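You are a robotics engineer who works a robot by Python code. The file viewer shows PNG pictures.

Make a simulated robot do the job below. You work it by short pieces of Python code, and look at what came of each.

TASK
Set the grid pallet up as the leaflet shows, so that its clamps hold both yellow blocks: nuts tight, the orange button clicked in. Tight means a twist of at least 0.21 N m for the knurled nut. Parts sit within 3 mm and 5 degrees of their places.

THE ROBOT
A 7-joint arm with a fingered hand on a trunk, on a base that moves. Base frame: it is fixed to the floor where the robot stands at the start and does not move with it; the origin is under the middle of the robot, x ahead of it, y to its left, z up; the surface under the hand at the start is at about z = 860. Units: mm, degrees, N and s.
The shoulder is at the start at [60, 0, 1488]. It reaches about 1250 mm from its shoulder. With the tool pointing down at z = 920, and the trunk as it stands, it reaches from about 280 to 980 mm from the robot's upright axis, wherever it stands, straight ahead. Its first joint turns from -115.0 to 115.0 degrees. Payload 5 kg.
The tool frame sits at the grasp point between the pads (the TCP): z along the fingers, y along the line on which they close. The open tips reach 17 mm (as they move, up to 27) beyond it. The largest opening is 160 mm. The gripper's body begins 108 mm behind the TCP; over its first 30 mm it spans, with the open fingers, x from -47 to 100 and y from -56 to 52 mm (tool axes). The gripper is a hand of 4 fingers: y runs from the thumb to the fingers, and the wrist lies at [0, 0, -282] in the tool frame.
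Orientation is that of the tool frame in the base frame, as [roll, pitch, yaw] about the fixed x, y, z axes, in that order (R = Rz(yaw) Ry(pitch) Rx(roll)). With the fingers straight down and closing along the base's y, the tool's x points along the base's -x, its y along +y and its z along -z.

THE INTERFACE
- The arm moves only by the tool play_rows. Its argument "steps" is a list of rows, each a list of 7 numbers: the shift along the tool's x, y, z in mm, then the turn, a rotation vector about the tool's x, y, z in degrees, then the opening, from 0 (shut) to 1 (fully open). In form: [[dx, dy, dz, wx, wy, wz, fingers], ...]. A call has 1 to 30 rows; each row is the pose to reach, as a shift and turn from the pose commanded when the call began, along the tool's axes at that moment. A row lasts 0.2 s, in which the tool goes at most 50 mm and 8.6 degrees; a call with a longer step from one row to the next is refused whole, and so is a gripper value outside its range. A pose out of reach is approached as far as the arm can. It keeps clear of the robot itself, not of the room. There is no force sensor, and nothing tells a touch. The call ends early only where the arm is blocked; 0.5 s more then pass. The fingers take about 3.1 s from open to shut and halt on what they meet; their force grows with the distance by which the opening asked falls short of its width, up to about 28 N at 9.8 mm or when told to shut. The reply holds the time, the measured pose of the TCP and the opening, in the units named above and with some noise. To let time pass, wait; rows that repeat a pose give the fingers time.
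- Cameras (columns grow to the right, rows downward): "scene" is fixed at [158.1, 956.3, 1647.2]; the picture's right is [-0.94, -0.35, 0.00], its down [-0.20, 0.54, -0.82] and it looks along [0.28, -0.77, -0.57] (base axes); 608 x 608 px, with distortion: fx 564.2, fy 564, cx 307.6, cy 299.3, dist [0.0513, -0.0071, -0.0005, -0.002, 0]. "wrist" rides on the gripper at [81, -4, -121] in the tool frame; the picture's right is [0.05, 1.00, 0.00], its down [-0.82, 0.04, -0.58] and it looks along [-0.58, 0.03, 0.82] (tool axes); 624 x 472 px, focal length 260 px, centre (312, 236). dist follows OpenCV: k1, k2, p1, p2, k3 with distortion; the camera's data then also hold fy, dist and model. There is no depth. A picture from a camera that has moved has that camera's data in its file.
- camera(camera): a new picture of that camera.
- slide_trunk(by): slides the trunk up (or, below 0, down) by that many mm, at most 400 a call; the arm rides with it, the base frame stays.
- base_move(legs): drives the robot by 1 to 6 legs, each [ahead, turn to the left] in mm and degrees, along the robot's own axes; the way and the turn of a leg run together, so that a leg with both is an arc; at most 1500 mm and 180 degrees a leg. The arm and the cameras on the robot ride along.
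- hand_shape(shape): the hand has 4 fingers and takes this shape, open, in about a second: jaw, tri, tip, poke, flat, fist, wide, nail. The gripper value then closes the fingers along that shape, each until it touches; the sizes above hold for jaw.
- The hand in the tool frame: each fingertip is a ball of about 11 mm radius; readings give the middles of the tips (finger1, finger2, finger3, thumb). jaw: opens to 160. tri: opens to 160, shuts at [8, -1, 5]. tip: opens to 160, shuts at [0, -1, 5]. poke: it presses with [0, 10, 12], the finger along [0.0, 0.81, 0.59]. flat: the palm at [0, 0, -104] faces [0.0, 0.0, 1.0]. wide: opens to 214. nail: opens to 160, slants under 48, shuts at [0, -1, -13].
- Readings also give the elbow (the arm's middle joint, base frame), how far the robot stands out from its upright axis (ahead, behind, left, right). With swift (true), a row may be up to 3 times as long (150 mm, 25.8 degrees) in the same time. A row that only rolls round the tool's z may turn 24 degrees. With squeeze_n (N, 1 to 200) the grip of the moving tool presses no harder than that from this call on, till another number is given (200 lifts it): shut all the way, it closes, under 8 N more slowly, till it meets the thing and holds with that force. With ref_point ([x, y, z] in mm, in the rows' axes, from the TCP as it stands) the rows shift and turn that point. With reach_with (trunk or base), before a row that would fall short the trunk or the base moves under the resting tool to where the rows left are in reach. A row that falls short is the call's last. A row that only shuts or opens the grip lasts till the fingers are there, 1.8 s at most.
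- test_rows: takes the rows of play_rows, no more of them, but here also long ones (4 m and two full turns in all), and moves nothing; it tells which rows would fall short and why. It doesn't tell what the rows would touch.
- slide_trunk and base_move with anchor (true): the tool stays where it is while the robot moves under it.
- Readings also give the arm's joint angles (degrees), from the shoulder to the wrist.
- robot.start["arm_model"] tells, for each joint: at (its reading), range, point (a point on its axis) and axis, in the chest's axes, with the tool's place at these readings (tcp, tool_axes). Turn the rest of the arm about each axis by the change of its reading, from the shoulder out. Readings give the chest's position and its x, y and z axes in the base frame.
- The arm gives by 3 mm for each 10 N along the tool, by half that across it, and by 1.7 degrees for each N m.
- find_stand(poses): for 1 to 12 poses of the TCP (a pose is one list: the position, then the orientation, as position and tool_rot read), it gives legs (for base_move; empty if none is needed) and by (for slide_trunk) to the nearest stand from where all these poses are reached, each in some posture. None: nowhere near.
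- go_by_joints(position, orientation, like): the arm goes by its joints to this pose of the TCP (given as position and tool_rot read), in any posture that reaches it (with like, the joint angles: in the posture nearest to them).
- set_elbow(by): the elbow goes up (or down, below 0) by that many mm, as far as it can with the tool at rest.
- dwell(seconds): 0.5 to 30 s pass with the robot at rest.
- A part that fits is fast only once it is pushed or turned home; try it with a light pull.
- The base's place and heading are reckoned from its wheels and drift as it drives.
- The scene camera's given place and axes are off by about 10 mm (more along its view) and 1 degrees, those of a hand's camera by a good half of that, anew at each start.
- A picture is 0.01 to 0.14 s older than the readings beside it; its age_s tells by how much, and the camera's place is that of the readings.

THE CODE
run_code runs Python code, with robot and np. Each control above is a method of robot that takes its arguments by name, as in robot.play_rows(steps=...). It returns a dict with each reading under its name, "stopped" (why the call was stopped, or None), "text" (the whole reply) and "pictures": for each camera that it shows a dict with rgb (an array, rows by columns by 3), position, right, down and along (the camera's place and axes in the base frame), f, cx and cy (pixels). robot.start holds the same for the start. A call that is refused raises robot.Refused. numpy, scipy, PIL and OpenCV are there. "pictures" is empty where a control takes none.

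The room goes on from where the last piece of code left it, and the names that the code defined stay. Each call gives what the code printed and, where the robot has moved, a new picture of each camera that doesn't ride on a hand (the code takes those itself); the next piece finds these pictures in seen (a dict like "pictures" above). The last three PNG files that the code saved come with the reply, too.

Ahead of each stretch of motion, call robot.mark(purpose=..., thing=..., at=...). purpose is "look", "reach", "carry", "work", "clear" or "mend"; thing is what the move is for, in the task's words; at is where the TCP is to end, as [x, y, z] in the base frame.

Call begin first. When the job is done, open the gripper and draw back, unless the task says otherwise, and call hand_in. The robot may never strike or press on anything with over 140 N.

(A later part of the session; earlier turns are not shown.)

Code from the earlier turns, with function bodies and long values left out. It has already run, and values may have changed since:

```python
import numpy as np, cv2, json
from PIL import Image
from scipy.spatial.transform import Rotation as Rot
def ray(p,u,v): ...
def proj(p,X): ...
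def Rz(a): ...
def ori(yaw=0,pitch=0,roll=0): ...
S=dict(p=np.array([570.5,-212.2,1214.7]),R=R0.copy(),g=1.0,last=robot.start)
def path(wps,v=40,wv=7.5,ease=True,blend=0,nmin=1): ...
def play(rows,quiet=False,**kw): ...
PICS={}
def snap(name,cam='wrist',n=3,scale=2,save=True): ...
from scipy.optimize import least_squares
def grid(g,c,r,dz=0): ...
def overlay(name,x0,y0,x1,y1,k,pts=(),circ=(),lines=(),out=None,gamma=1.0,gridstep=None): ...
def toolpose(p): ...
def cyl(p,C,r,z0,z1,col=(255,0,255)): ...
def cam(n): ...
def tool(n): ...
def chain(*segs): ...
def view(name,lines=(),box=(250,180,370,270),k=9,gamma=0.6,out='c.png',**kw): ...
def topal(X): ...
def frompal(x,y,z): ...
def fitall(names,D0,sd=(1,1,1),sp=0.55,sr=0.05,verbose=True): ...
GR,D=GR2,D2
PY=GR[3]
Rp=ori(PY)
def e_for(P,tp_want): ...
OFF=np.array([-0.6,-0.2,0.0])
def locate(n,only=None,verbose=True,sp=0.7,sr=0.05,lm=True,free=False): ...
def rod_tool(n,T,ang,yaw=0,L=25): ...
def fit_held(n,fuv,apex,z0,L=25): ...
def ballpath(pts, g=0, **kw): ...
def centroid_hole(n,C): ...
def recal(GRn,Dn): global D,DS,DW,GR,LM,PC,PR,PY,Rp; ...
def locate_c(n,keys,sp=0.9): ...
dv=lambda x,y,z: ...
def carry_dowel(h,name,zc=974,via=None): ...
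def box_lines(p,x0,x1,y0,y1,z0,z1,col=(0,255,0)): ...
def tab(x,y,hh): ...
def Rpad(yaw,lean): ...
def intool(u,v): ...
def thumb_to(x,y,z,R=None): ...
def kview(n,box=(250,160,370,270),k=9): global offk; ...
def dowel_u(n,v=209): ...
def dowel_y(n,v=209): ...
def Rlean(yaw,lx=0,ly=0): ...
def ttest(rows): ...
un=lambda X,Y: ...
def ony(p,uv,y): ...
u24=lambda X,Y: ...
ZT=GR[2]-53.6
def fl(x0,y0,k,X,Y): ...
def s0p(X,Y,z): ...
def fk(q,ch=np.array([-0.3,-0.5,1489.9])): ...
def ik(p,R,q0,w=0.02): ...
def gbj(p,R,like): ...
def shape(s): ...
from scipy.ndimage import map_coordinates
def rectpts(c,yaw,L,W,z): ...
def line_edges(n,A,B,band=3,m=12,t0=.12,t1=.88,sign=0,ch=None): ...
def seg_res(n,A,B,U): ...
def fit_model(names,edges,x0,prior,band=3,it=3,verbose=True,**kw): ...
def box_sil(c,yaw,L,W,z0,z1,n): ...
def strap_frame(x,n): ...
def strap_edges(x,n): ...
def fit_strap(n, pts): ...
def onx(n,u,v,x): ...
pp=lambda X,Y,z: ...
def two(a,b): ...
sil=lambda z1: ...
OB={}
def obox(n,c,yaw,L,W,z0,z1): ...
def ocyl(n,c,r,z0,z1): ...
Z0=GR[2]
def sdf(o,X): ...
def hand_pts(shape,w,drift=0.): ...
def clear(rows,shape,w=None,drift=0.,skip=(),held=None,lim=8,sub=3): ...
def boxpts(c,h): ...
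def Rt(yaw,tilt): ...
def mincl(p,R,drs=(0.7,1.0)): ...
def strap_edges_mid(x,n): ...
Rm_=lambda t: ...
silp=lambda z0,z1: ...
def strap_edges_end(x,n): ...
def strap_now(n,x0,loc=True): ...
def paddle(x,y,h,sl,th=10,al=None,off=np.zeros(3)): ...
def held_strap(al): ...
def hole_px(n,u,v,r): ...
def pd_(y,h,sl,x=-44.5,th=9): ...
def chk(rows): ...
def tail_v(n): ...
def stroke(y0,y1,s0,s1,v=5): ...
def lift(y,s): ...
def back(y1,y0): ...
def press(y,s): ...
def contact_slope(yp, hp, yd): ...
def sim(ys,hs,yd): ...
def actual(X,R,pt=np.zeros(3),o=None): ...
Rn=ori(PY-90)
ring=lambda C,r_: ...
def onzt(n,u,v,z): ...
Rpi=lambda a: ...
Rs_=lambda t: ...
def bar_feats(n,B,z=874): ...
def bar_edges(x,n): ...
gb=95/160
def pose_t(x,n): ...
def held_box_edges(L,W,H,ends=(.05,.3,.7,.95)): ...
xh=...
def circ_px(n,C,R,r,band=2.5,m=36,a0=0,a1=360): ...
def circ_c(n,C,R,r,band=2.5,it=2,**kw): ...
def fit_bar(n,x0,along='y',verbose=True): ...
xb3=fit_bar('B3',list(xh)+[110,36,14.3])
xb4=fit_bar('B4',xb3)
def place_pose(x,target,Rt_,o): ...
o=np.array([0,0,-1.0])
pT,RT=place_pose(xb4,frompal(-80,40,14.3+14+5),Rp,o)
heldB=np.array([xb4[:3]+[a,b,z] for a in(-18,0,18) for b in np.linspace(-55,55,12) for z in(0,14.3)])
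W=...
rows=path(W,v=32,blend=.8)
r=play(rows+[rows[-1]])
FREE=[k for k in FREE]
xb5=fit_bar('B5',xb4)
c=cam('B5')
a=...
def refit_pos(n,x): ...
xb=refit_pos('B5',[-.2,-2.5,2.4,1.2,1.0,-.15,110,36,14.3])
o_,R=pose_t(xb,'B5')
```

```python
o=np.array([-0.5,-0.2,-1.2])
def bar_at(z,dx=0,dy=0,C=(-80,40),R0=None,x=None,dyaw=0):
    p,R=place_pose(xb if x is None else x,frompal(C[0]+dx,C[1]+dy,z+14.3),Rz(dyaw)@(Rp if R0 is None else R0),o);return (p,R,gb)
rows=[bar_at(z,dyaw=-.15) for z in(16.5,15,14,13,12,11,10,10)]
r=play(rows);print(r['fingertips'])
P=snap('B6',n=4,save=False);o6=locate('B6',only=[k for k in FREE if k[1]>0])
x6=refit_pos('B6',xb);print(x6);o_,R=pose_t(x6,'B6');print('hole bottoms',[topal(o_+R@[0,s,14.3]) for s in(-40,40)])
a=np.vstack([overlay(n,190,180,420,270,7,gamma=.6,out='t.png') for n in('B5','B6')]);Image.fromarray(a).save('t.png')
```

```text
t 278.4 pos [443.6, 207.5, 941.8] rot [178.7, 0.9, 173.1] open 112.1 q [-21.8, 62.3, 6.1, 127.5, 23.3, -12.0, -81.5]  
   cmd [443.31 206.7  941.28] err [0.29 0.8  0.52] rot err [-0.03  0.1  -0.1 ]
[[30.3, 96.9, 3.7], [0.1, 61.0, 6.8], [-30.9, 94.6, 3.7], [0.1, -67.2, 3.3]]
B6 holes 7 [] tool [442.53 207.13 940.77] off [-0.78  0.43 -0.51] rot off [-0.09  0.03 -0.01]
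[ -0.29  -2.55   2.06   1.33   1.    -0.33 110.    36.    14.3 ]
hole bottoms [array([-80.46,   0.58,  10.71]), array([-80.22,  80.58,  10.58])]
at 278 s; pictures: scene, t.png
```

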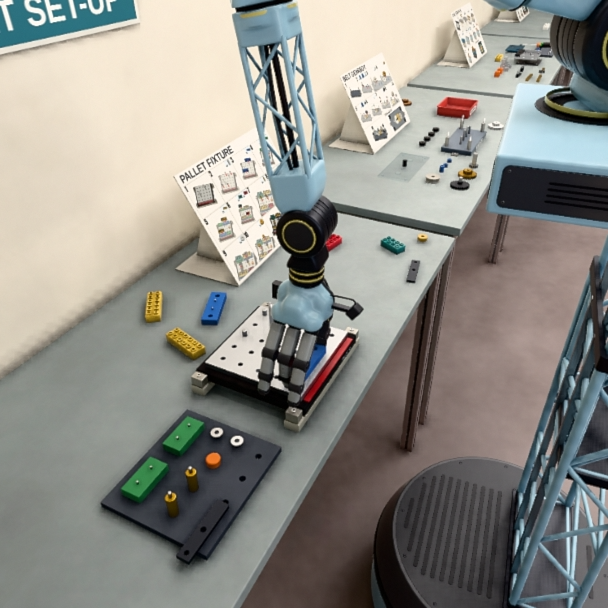

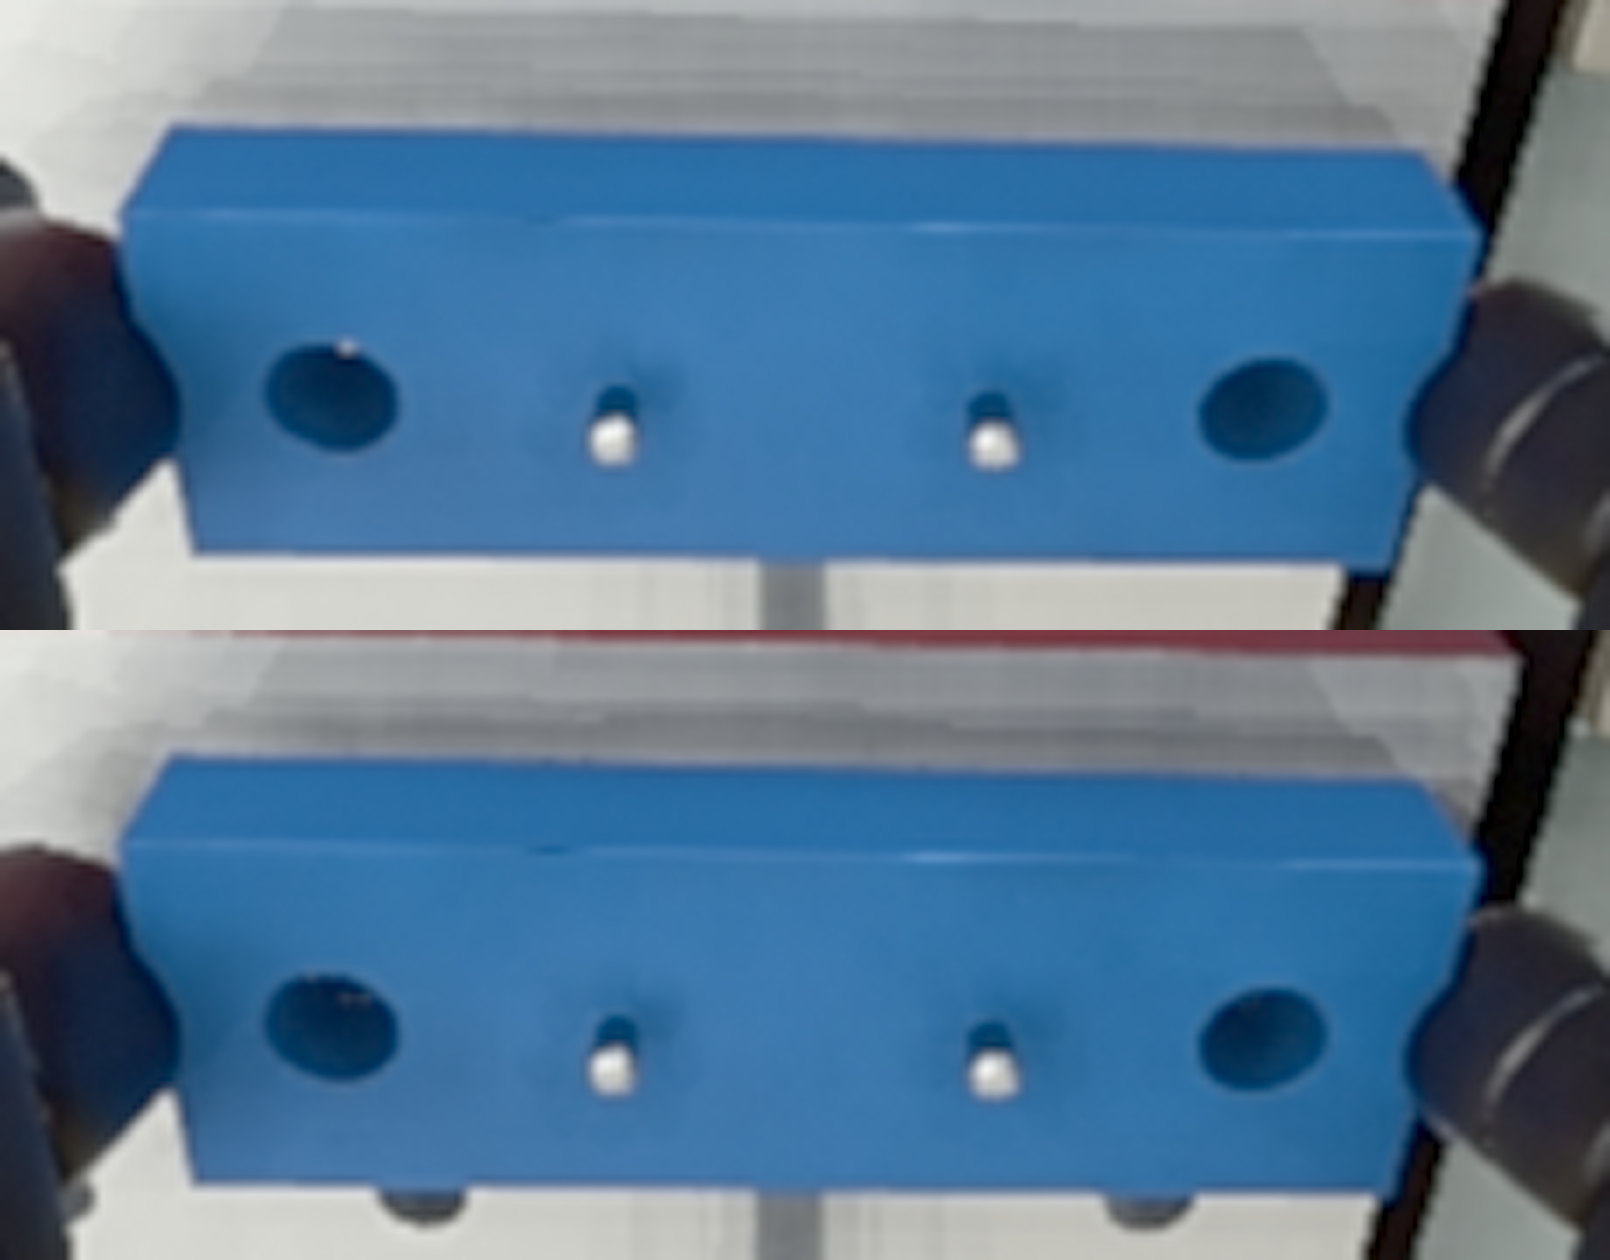

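```python
o=np.array([-0.7,0.2,-0.8])
r=play([bar_at(z,dyaw=-.1) for z in(8,5.5,3,1.5,0.6,0.3,0.3)]);print(r['fingertips'])
P=snap('B7',n=4,save=False);o7=locate('B7',only=[k for k in FREE if k[1]>0])
x7=refit_pos('B7',xb);print(x7);o_,R=pose_t(x7,'B7');print('hole bottoms',[topal(o_+R@[0,s,14.3]) for s in(-40,40)])
overlay('B7',190,170,420,280,7,gamma=.6,out='t.png');
```

```text
t 279.9 pos [443.4, 205.9, 932.6] rot [179.3, 0.9, 173.3] open 111.6 q [-22.6, 63.3, 5.5, 126.6, 23.5, -11.9, -81.3]  
   cmd [443.51 206.3  931.18] err [-0.11 -0.4   1.42] rot err [-0.63  0.17  0.04]
[[30.3, 96.9, 3.7], [0.1, 61.0, 6.8], [-30.9, 94.6, 3.7], [0.1, -67.2, 3.3]]
B7 holes 7 [] tool [443.05 206.37 932.41] off [-0.46  0.07  1.23] rot off [-0.64  0.16 -0.03]
[ -0.34  -2.62   2.28   1.3    1.    -0.29 110.    36.    14.3 ]
hole bottoms [array([-79.84,  -0.35,   2.52]), array([-79.6 ,  79.65,   1.66])]
at 280 s; pictures: scene, t.png
```

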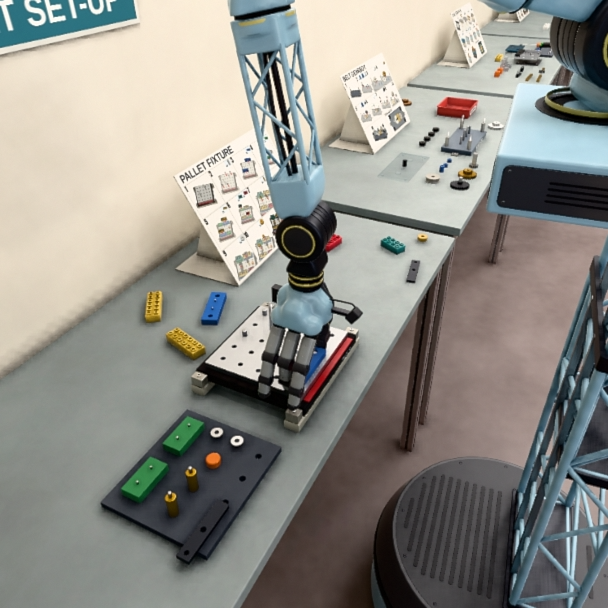

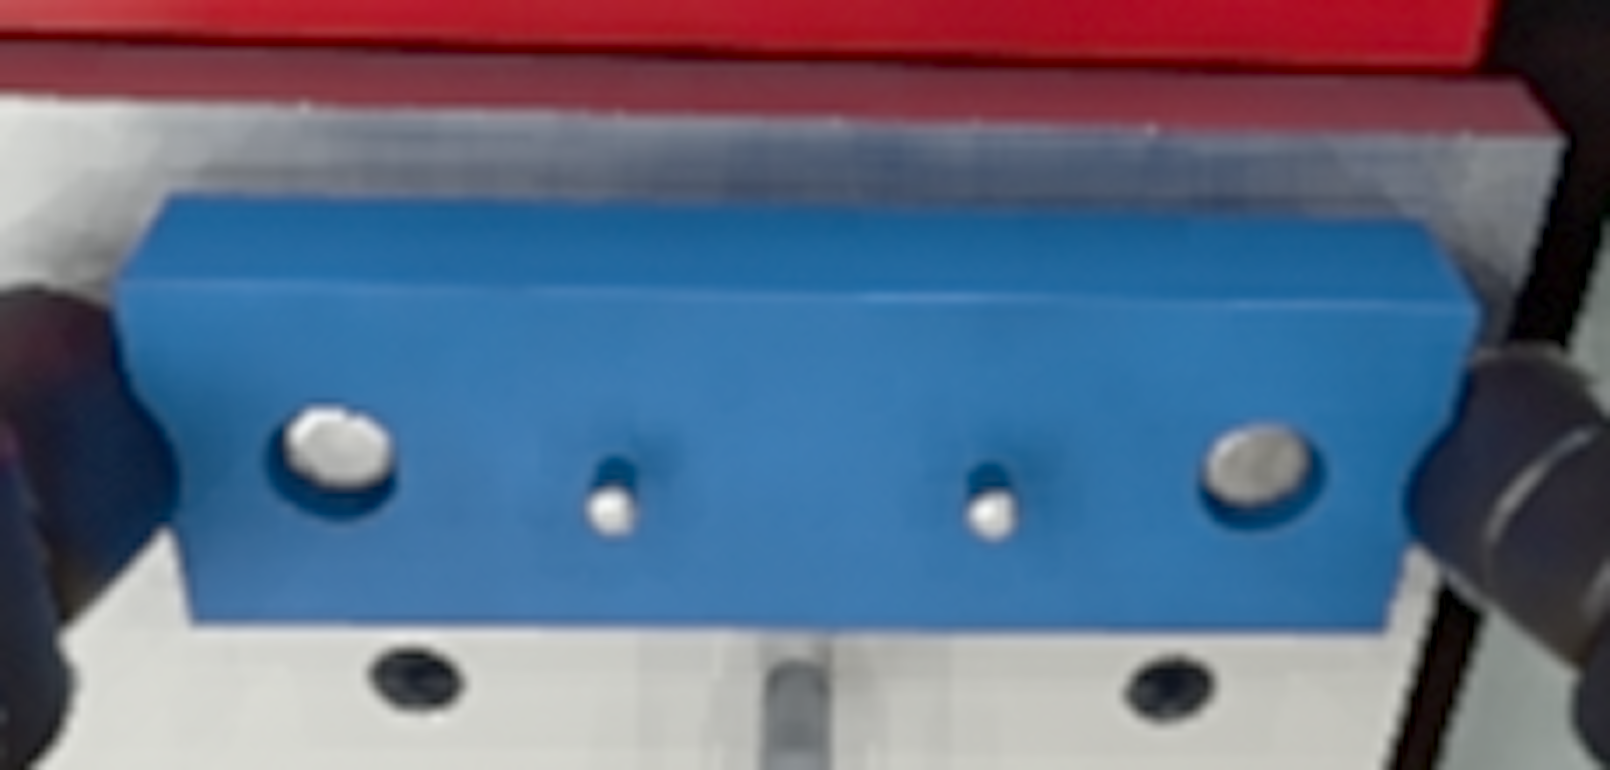

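```python
robot.mark(purpose='clear',thing='blue bar',at=list(map(float,frompal(-80,40,60))))
p_,R_=S['p']+[0,0,1.8],S['R']
r=play([(p_,R_,124/160)]*2)
P=snap('B8',n=4,save=False);o8=locate('B8',only=[k for k in FREE if k[1]>0])
x8=refit_pos('B8',np.array(x7)+[0,0,2,0,0,0,0,0,0]);o_,R=pose_t(x8,'B8');print('hole bottoms',[topal(o_+R@[0,s,14.3]) for s in(-40,40)])
c=cam('B8');C=frompal(-80,40,0)
view('B8',[proj(c,e) for e in box_sil(C,PY+90,110,36,Z0,Z0+14.3,'B8')],box=(190,170,420,280),k=7,gamma=.6)
```

```text
t 280.8 pos [443.1, 205.8, 933.0] rot [178.9, 0.7, 173.4] open 116.5 q [-22.0, 63.3, 5.9, 126.9, 23.1, -12.3, -81.3]  
   cmd [443.51 206.3  932.98] err [-0.41 -0.5   0.02] rot err [-0.2   0.32  0.14]
B8 holes 8 [] tool [442.73 206.58 932.86] off [-0.78  0.28 -0.13] rot off [-0.34  0.07 -0.08]
hole bottoms [array([-79.89,  -0.03,  -0.52]), array([-79.48,  79.97,  -0.9 ])]
at 281 s; pictures: scene, c.png
```

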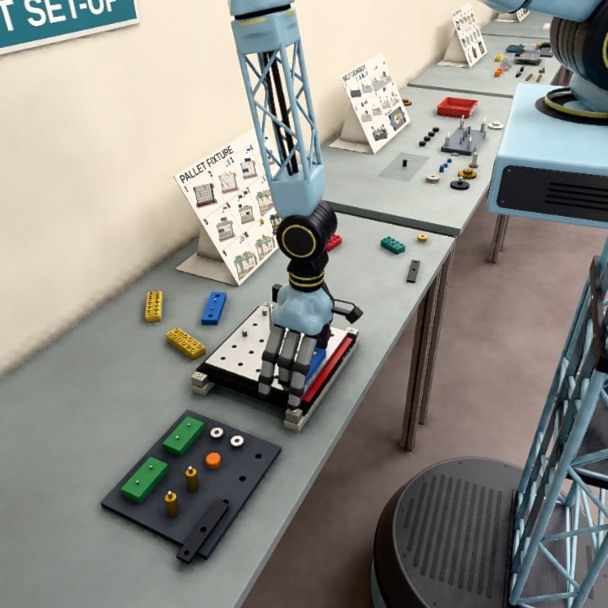

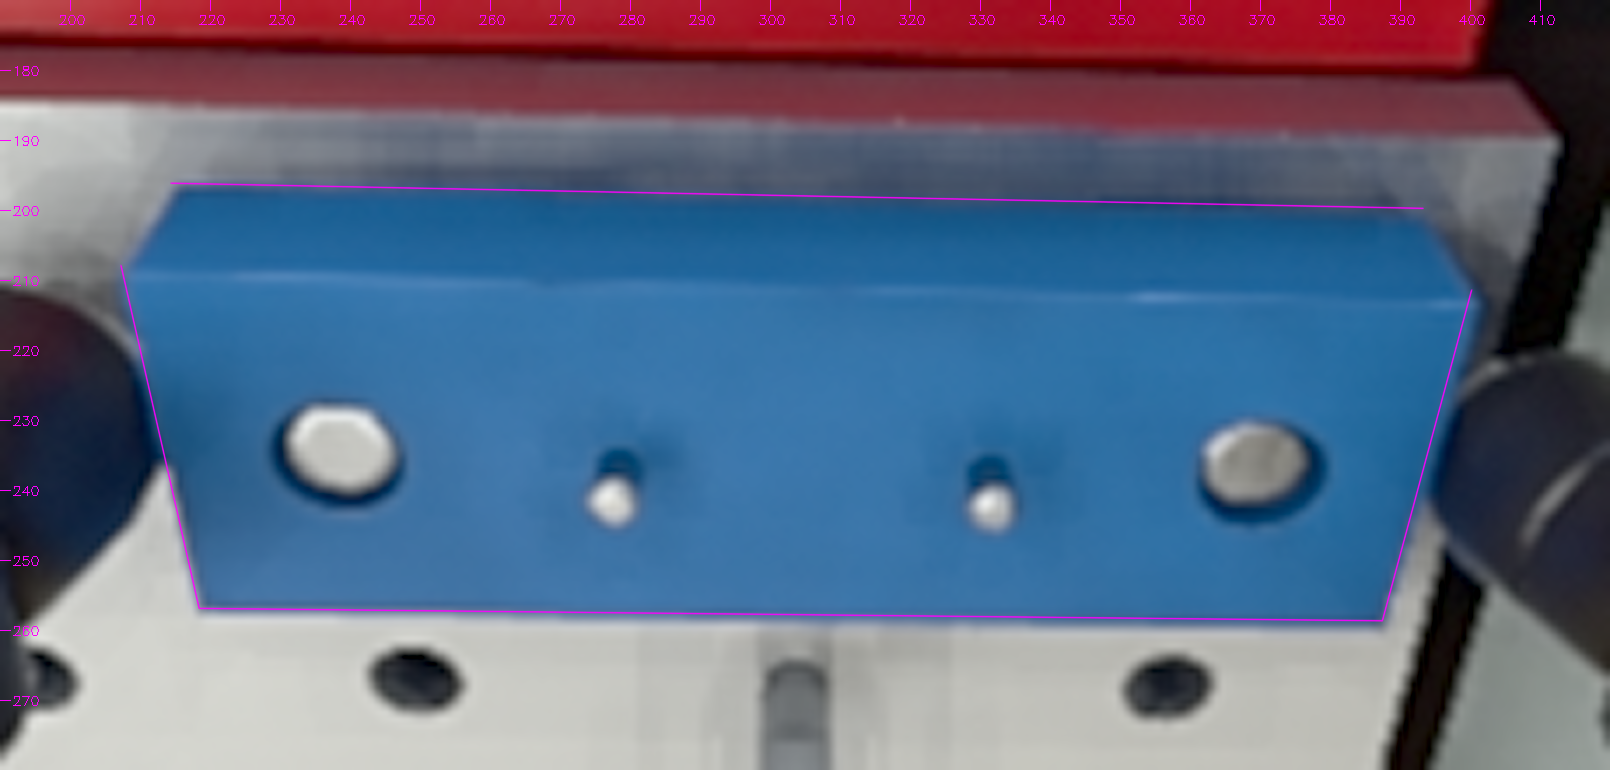

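```python
obox('blueF',frompal(-80,40,0),PY+90,110,36,Z0,Z0+14)
for s in(-16,16): ocyl('pinF%d'%s,frompal(-80,40+s,0),2.3,Z0+14,Z0+21)
for k in('dowel00','dowel20'): del OB[k]
FREE=[k for k in FREE if k!=(1,0)]
B2=np.array([737.0,28.6,106.3]);obox('blue2',B2,B2[2],110,36,ZT,880)
Rb2=ori(B2[2]-180);db=Rb2[:,0];print(db)
BJ=np.array([0,-1.0,0]);o=np.array([0,0,-1.0])
G=np.array([B2[0],B2[1],0])+db*20.5
pH=actual([G[0],G[1],ZT+62],Rb2,BJ,o)
robot.mark(purpose='reach',thing='blue bar',at=[float(G[0]),float(G[1]),879])
W=[(S['p']+dv(-3,0,45),S['R'],126/160),(frompal(-60,30,98),ori(PY-8),120/160),(frompal(70,-30,98),ori(-45),110/160),(np.array([700,55,975.]),ori(-68),100/160),(pH,Rb2,100/160)]
rows=path(W,v=36,wv=8.4,blend=.8);print(len(rows),ttest(rows));clear(rows[1:],'nail',lim=8)
clear([(pH,Rb2,1)],'jaw');clear([(pH-[0,0,43],Rb2,50/160)],'jaw')
clear([(actual(frompal(80,-19.5,18.7),Rn,BJ,OFF),Rn,w/160) for w in(34,48)],'jaw')
```

```text
[-0.28  0.96  0.  ]
14 every row is in reach
clear: all >8
clear: all >8
clear: table-f1nail 0.9@0, table-f2nail 0.9@0, table-thnail 0.9@0, table-f3nail 0.9@0, blue2-th0 7.1@0, blue2-f10 7.7@0, blue2-f20 7.7@0, blue2-f30 7.7@0
clear: plate-thnail -0.5@0, plate-f1nail 1.4@0, plate-f2nail 1.4@0, plate-f3nail 1.4@0, stud3-th1 2.8@0
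at 281 s; pictures: scene
```

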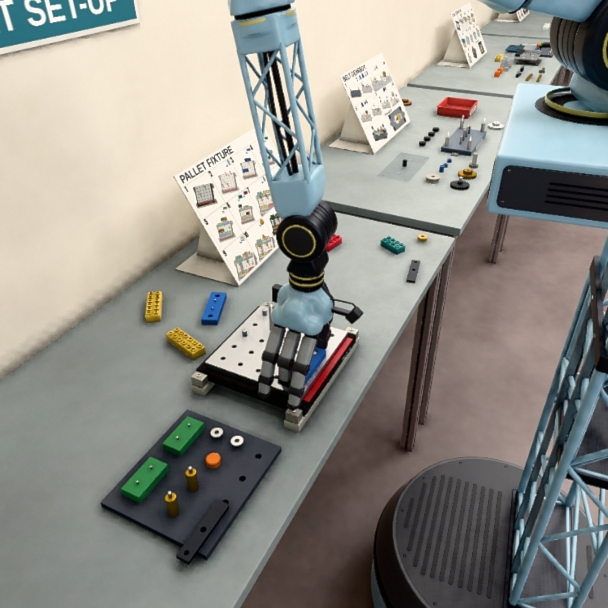

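```python
W=[(p,R,g) for (p,R,_),g in zip(W,[126/160,140/160,1,1,1])]
rows=path(W,v=36,wv=8.4,blend=.8);clear(rows[1:],'nail',lim=8)
play(rows);shape('jaw')
P=snap('C1',n=4);P['e']=e_for(P,(toolpose(P)[0]+P['cp']+o)/2);c=cam('C1')
xc=fit_model(['C1'],bar_edges,list(B2)+[110,36,14],[3,3,3,1,1,.3],band=4)
d=np.array([np.cos(np.radians(xc[2])),np.sin(np.radians(xc[2])),0]);H=[circ_c('C1',np.array([xc[0],xc[1],ZT+14])+d*s,np.eye(3),5.6) for s in(-40,40)];print([h[3] for h in H],np.linalg.norm(H[0][3]-H[1][3]))
```

```text
clear: all >8
t 284.2 pos [732.2, 47.7, 923.3] rot [-179.9, -0.1, 106.6] open 159.4 q [-18.4, 71.3, -19.3, 91.7, 46.4, 25.6, -48.0]  
   cmd [732.21  48.56 923.12] err [-0.01 -0.86  0.18] rot err [0.07 0.12 0.3 ]
None [[30.0, 91.5, 5.6], [0.3, 90.9, 6.2], [-30.1, 91.9, 5.9], [-0.3, -92.5, 3.6]]
fit [736.77  29.25 106.37 109.91  35.86  15.06] rms px 0.14 n [12, 12, 12, 12, 12]
[array([748.22, -10.32, 874.12]), array([725.62,  67.08, 874.12])] 80.63214044690444
at 285 s; pictures: scene, C1.png
```

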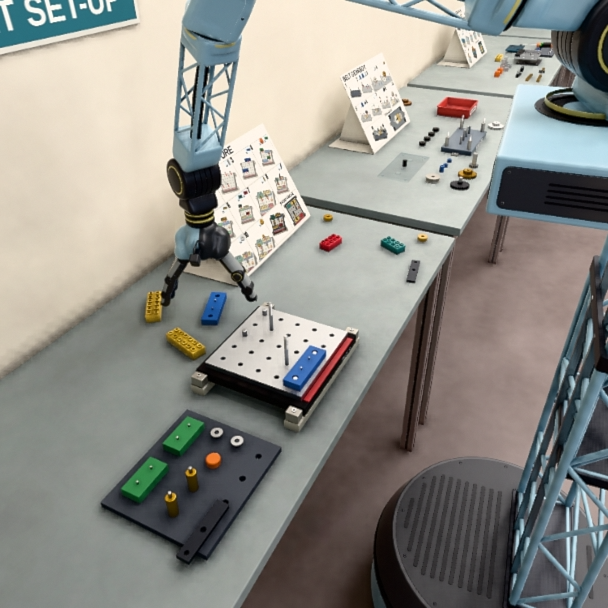

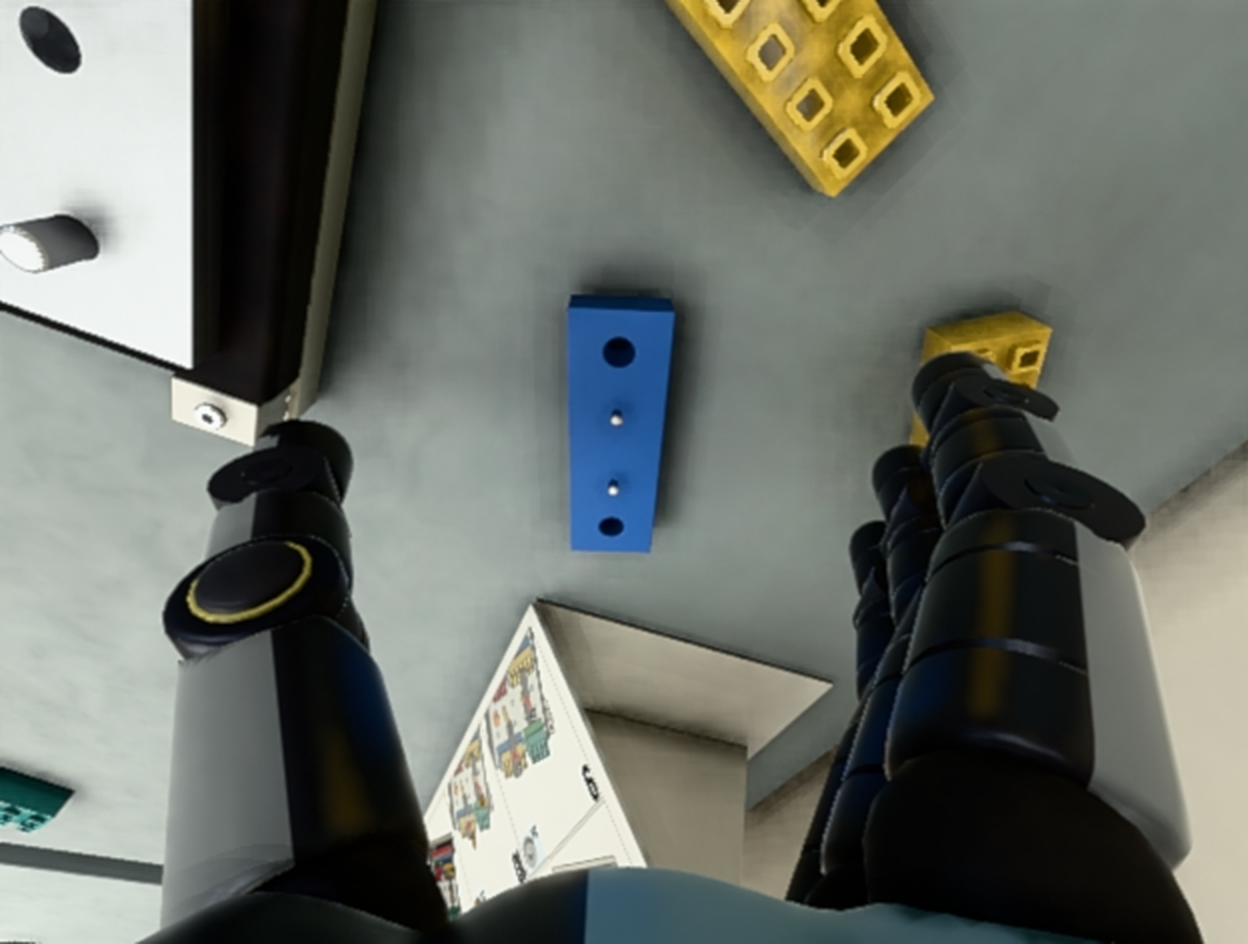

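```python
Rb2=ori(xc[2]-180);db=Rb2[:,0];o=tool('C1')[0]-PICS['C1']['cp'];print(o);o[2]=-1.0
G=np.array([xc[0],xc[1],0])+db*20.8
pG=actual([G[0],G[1],ZT+19.4],Rb2,BJ,o);g_=50/160
rows=[(S['p']+(pG+[0,0,8]-S['p'])*t,Rb2,g_) for t in np.linspace(0,1,12)[1:]**1.3]+[(pG+[0,0,z],Rb2,g_) for z in(3,.5,0,0)]
r=play(rows);print(r['fingertips'])
gb=22/160
r=play([(pG,Rb2,gb)]*6,squeeze_n=20);print(r['fingertips'])
snap('C2',save=False)
r=play([(pG+[0,0,z],Rb2,gb) for z in(2,6,12,20,26,26)]);print(r['fingertips'])
snap('C3',save=False)
def held_box_x(x,n):
    L,W,H=x[6:9];o_,R=pose_t(x,n);P_=lambda a,b,z=0:o_+R@[a*L/2,b*W/2,z]
    return [(P_(1,-1),P_(1,1),.1,.9),(P_(1,-1,H),P_(1,1,H),.1,.9),(P_(-1,-1),P_(-1,1),.1,.9),(P_(1,-1),P_(-1,-1),.02,.16),(P_(1,-1),P_(-1,-1),.55,.97),(P_(1,1),P_(-1,1),.15,.2),(P_(1,1),P_(-1,1),.8,.97)]
xq=np.array([-20.8,-2,4,0,0,0,110,36,14.3])
for n in('C2','C3'):
    PICS[n]['e']=np.zeros(6);xq=fit_bar(n,xq,along='x')
a=np.hstack([overlay(n,230,150,400,330,5,lines=[proj(cam(n),e[:2]) for e in held_box_x(xq,n)] if n=='C3' else [],gamma=.6,out='t.png') for n in('C2','C3')]);Image.fromarray(a).save('t.png')
```

```text
[-0.44 -0.62 -0.87]
t 288.2 pos [732.9, 48.9, 880.1] rot [-180.0, 0.0, 106.7] open 49.7 q [-17.3, 75.3, -17.6, 88.6, 46.5, 23.7, -47.9]  
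   cmd [732.3   50.11 880.52] err [ 0.6  -1.21 -0.42] rot err [-0.    0.    0.33]
[[29.7, 36.1, 6.7], [-0.6, 35.2, 6.3], [-30.1, 35.2, 5.6], [-0.1, -36.8, 4.5]]
t 290.4 pos [733.0, 49.0, 879.6] rot [-180.0, -0.1, 106.7] open 32.2 q [-17.3, 75.4, -17.6, 88.6, 46.5, 23.7, -47.9]  
   cmd [732.3   50.11 880.52] err [ 0.7  -1.11 -0.92] rot err [0.1  0.03 0.33]
[[30.3, 25.3, 5.9], [-0.1, 24.8, 5.7], [-29.8, 25.4, 5.9], [-0.1, -27.6, 4.1]]
t 291.9 pos [731.6, 48.1, 904.2] rot [180.0, 0.0, 106.6] open 32.2 q [-17.6, 72.8, -18.0, 90.5, 45.7, 24.4, -47.6]  
   cmd [732.3   50.11 906.52] err [-0.7  -2.01 -2.32] rot err [ 0.   -0.    0.23]
[[30.3, 25.3, 5.9], [-0.1, 24.8, 5.7], [-29.8, 25.4, 5.9], [-0.1, -27.6, 4.1]]
C2 bar [-19.91  -1.01   2.98  -0.55   1.07  -0.37 109.74  35.37  14.37] hole r [np.float64(5.35), np.float64(5.5)] [0.11, 0.06]
C3 bar [-21.42  -0.96   5.11  -0.51  -0.02  -0.33 110.15  35.76  15.13] hole r [np.float64(5.35), np.float64(5.61)] [0.13, 0.07]
at 292 s; pictures: scene, t.png
```

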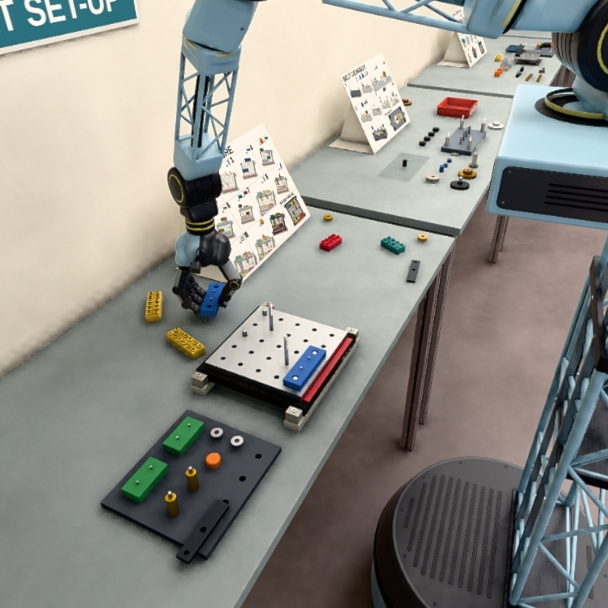

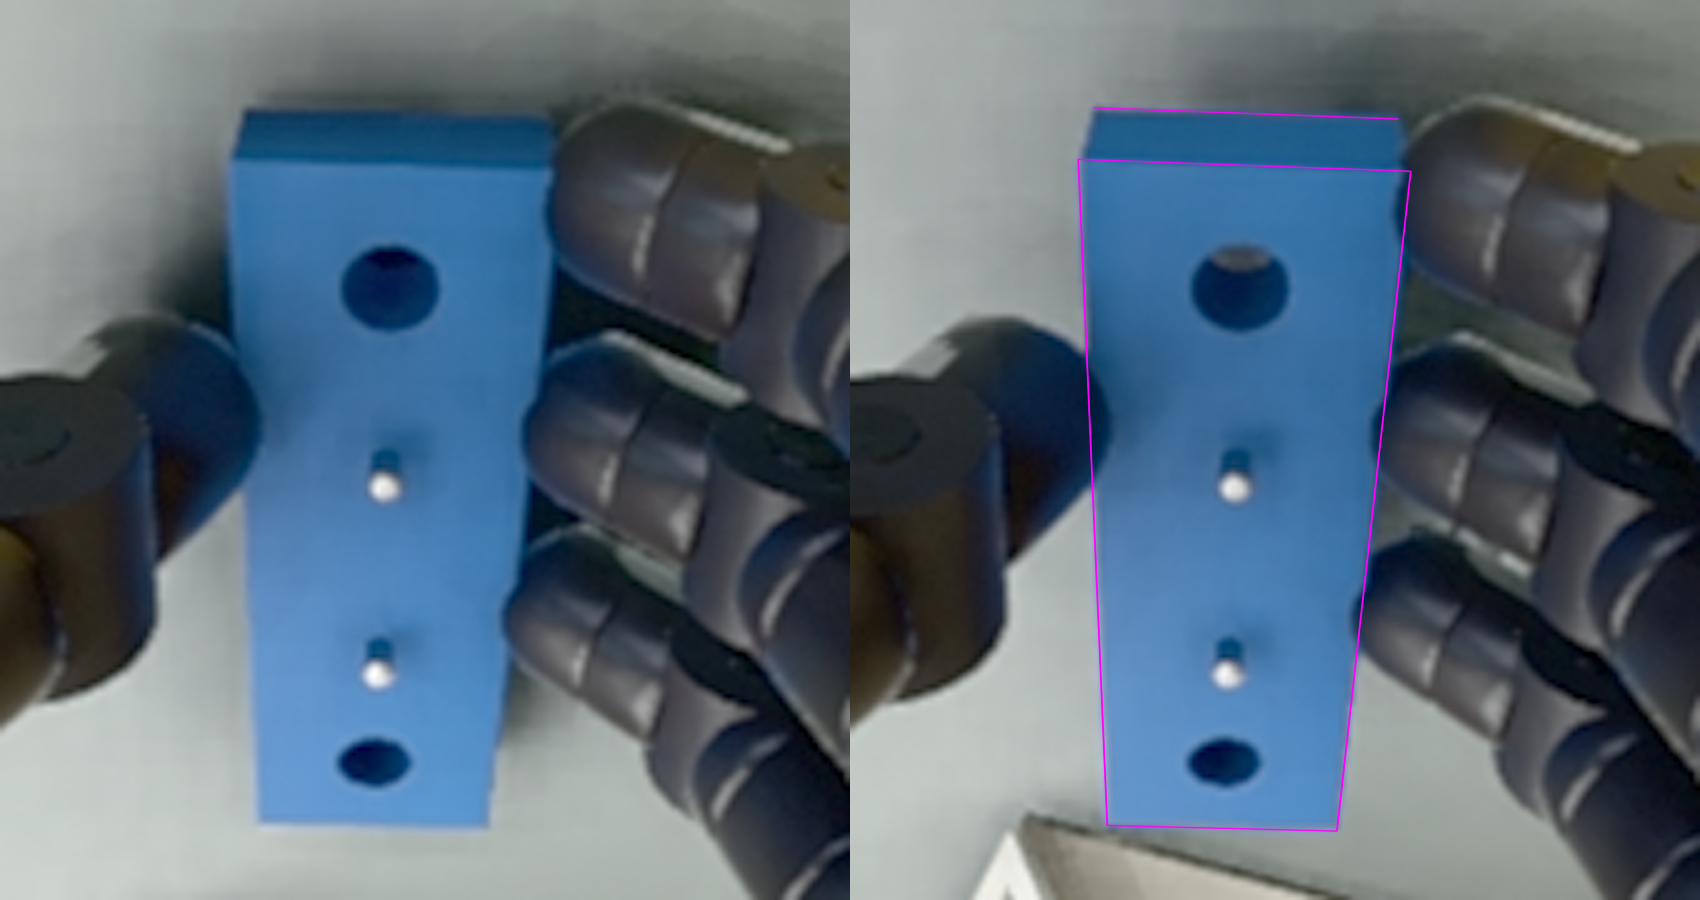

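```python
def refit_posx(n,x,sr=.1):
    x=np.array(x,float);o_,R=pose_t(x,n);H=[circ_c(n,o_+R@[s,0,0],R,5.5)[0] for s in(-40,40)]
    def f(q):
        y=x.copy();y[:6]=q;o_,R=pose_t(y,n);return np.r_[(proj(cam(n),[o_+R@[s,0,0] for s in(-40,40)])-H).ravel()/.05,(q[3:]-x[3:6])/[.3,sr,1]]
    x[:6]=least_squares(f,x[:6]).x;return x
xq=refit_posx('C3',[-21.3,-1,5,0,0.05,-.35,110,36,14]);print(xq)
del OB['blue2'];o=np.array([-0.3,0,-1.2])
def bar2_at(z,dx=0,dy=0,dyaw=0):
    p,R=place_pose(xq,frompal(80+dx,-40+dy,z+14),Rz(dyaw)@Rn,o);return (p,R,gb)
heldB=np.array([xq[:3]+[b,a,z] for a in(-18,0,18) for b in np.linspace(-55,55,12) for z in(0,14.3)])
W=[(np.array([722,60,935.]),ori(-78),gb),bar2_at(30,70,8,6),bar2_at(27,12,4),bar2_at(19)]
rows=path(W,v=26,blend=.8);print(len(rows),ttest(rows));clear(rows,'jaw',w=33,held=heldB,lim=8)
robot.mark(purpose='carry',thing='blue bar',at=list(map(float,frompal(80,-19,19))))
r=play(rows+[rows[-1]])
P=snap('C4',n=5);o4=locate('C4',only=[k for k in FREE if k!=(3,4)])
x4=refit_posx('C4',xq);print(x4);o_,R=pose_t(x4,'C4');print('hole bottoms',[topal(o_+R@[s,0,14]) for s in(-40,40)])
```

```text
[-21.31  -0.99   4.95   0.     0.05  -0.32 110.    36.    14.  ]
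9 every row is in reach
clear: stud3-th1 3.6@8, dowel24-held 5.9@8, dowel44-held 5.9@8
t 294.6 pos [595.7, 125.4, 953.1] rot [-179.9, -0.2, 83.3] open 32.2 q [-23.1, 62.4, -11.4, 112.6, 62.0, 11.7, -37.2]  
   cmd [596.83 127.98 952.85] err [-1.13 -2.58  0.25] rot err [ 0.26  0.07 -0.09]
C4 holes 11 [] tool [595.5  125.37 952.96] off [-1.32 -2.61  0.11] rot off [ 0.19  0.22 -0.03]
[-21.39  -0.93   5.1   -0.     0.05  -0.37 110.    36.    14.  ]
hole bottoms [array([ 79.25, -82.73,  19.99]), array([79.21, -2.73, 20.22])]
at 295 s; pictures: scene, C4.png
```

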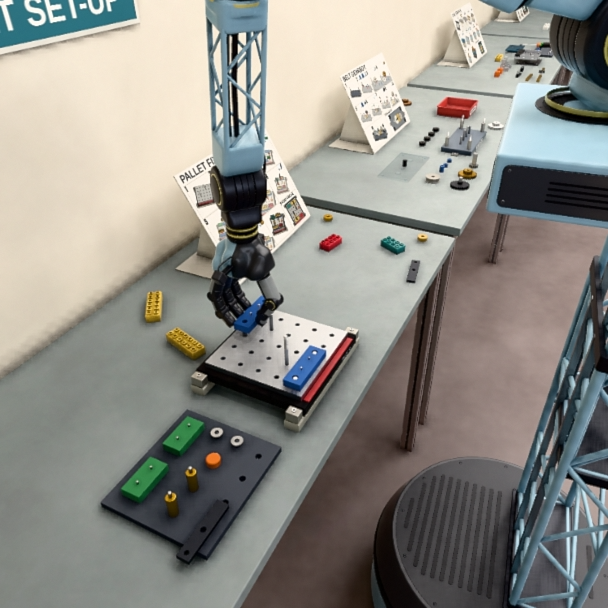

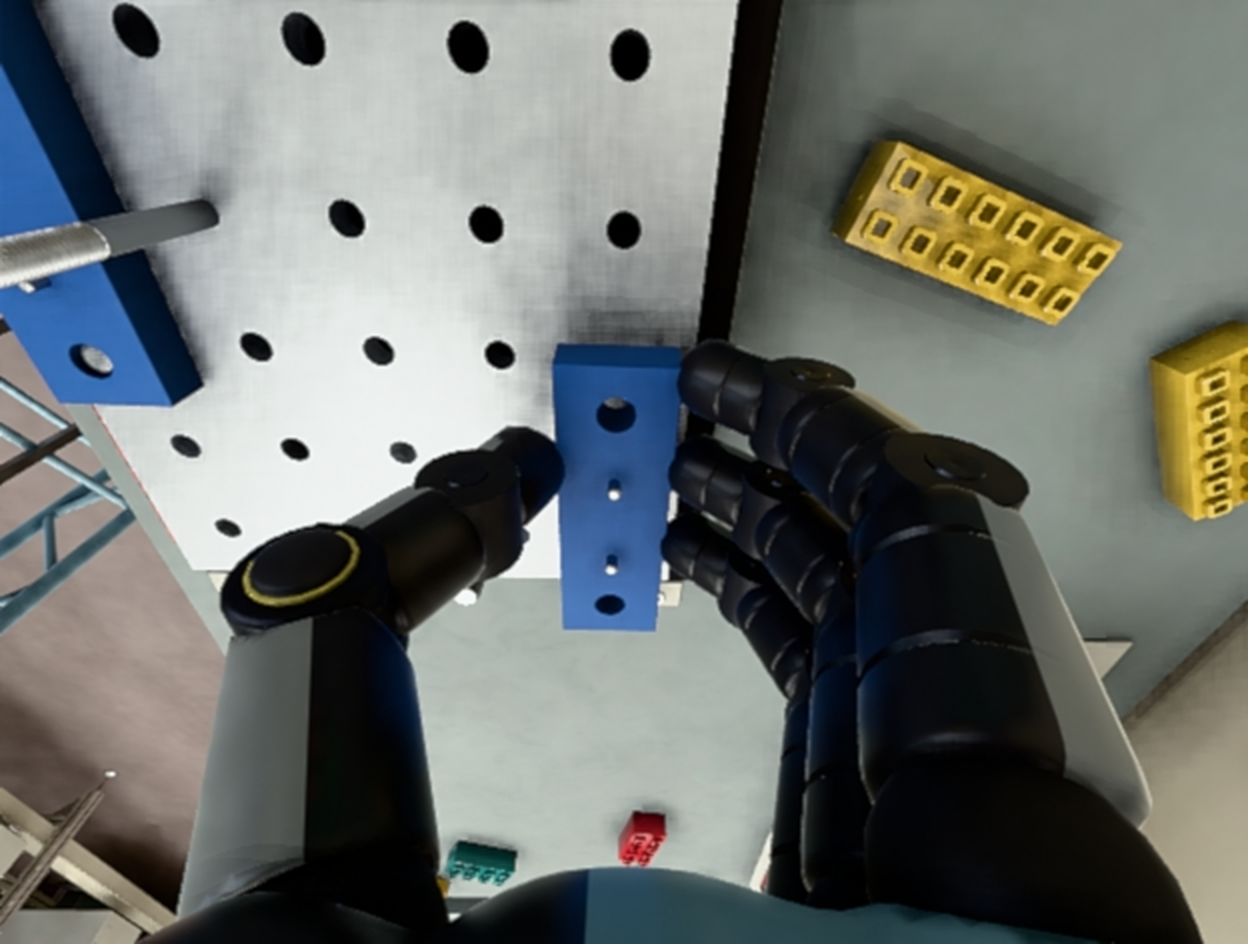

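```python
xq=x4;o=o4*[1,1,0]+[0,0,-0.3]
r=play([bar2_at(18),bar2_at(16.3),bar2_at(16.3)],quiet=True)
P=snap('C5',n=4,save=False);o5=locate('C5',only=[k for k in FREE if k!=(3,4)])
x5=refit_posx('C5',xq);o_,R=pose_t(x5,'C5');print('hole bottoms',[topal(o_+R@[s,0,14]) for s in(-40,40)])
c=cam('C5');view('C5',[ring(grid(GR,2,4,14),4)],box=(280,185,340,230),k=16,gamma=.6)
```

```text
C5 holes 13 [] tool [598.02 130.73 949.95] off [0.19 0.06 0.55] rot off [0.18 0.13 0.05]
hole bottoms [array([ 81.2 , -77.24,  16.89]), array([81.15,  2.76, 17.12])]
at 296 s; pictures: scene, c.png
```

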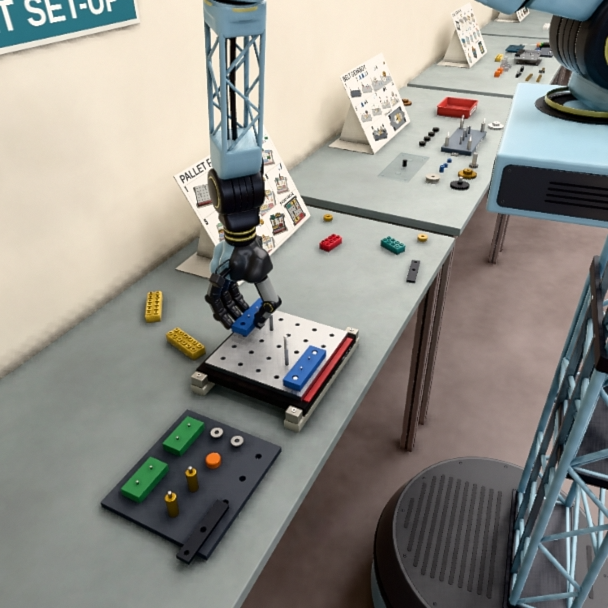

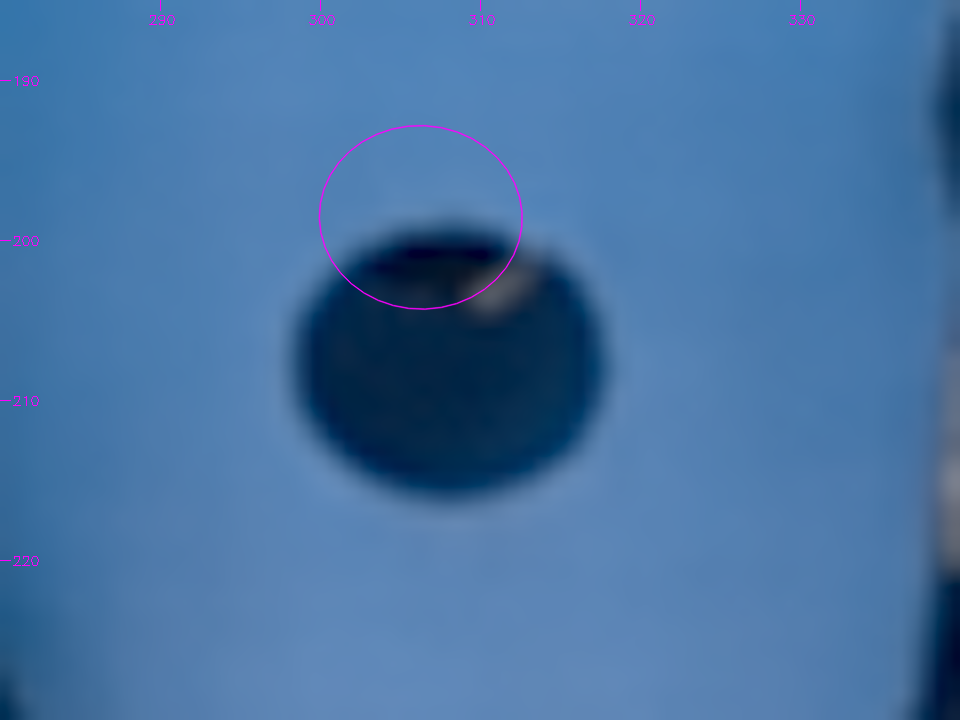

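```python
o=np.array([0.1,0,0.3]);only=[k for k in FREE if k!=(3,4)]
r=play([bar2_at(16),bar2_at(16),bar2_at(16)])
for i in range(3):
    if i: S['last']=robot.dwell(seconds=0.5)
    P=snap('C6',n=3,save=False);o6=locate('C6',only=only);print(S['last']['time'],S['last']['joint angles'],S['last']['elbow'],S['last']['chest position'])
x5=refit_posx('C6',xq);o_,R=pose_t(x5,'C6');print('hole bottoms',[topal(o_+R@[s,0,14]) for s in(-40,40)])
```

```text
t 296.8 pos [595.3, 127.2, 948.5] rot [-179.9, -0.2, 83.3] open 32.2 q [-23.3, 63.0, -11.3, 112.0, 62.0, 11.7, -36.8]  
   cmd [596.4  128.06 948.5 ] err [-1.1  -0.86 -0.  ] rot err [ 0.26  0.07 -0.04]
C6 holes 12 [] tool [596.82 128.3  948.37] off [ 0.42  0.24 -0.13] rot off [0.21 0.22 0.04]
296.8 [-23.3, 63.0, -11.3, 112.0, 62.0, 11.7, -36.8] [490.7, 172.4, 1675.7] [0.0, 1.2, 1489.0]
C6 holes 12 [] tool [596.98 128.36 948.43] off [ 0.57  0.3  -0.07] rot off [0.19 0.19 0.04]
297.3 [-23.3, 63.0, -11.3, 112.0, 62.0, 11.7, -36.8] [490.7, 172.4, 1675.7] [0.1, 1.1, 1489.0]
C6 holes 12 [] tool [596.98 128.3  948.41] off [ 0.57  0.24 -0.09] rot off [0.18 0.19 0.04]
297.8 [-23.3, 63.0, -11.4, 112.0, 62.0, 11.7, -36.8] [490.7, 172.4, 1675.7] [0.1, 1.0, 1489.0]
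hole bottoms [array([ 80.38, -79.63,  15.53]), array([80.37,  0.37, 15.75])]
at 298 s; pictures: scene
```

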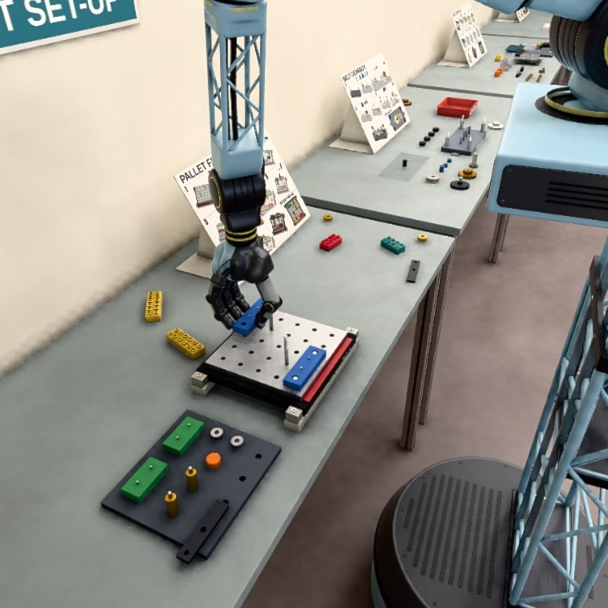

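```python
o=np.array([0.35,0.15,-0.1])
r=play([bar2_at(z) for z in(15,14,13,12,11,10,10)])
P=snap('C7',n=3,save=False);o7=locate('C7',only=only)
x7=refit_posx('C7',xq,sr=1);print(x7);o_,R=pose_t(x7,'C7');print('hole bottoms',[topal(o_+R@[s,0,14]) for s in(-40,40)])
a=np.hstack([overlay(n,260,160,360,325,5,gamma=.6,out='t.png') for n in('C6','C7')]);Image.fromarray(a).save('t.png')
```

```text
t 299.3 pos [596.7, 127.3, 943.3] rot [-179.9, -0.1, 83.3] open 32.2 q [-22.6, 63.5, -10.6, 111.7, 62.1, 10.9, -37.2]  
   cmd [596.15 127.91 942.9 ] err [ 0.55 -0.61  0.4 ] rot err [ 0.16  0.08 -0.04]
C7 holes 11 [] tool [596.14 127.42 942.5 ] off [-0.01 -0.49 -0.4 ] rot off [0.13 0.19 0.04]
[-21.48  -0.94   5.15   0.     0.05  -0.35 110.    36.    14.  ]
hole bottoms [array([ 79.66, -80.73,   9.54]), array([79.63, -0.73,  9.7 ])]
at 299 s; pictures: scene, t.png
```

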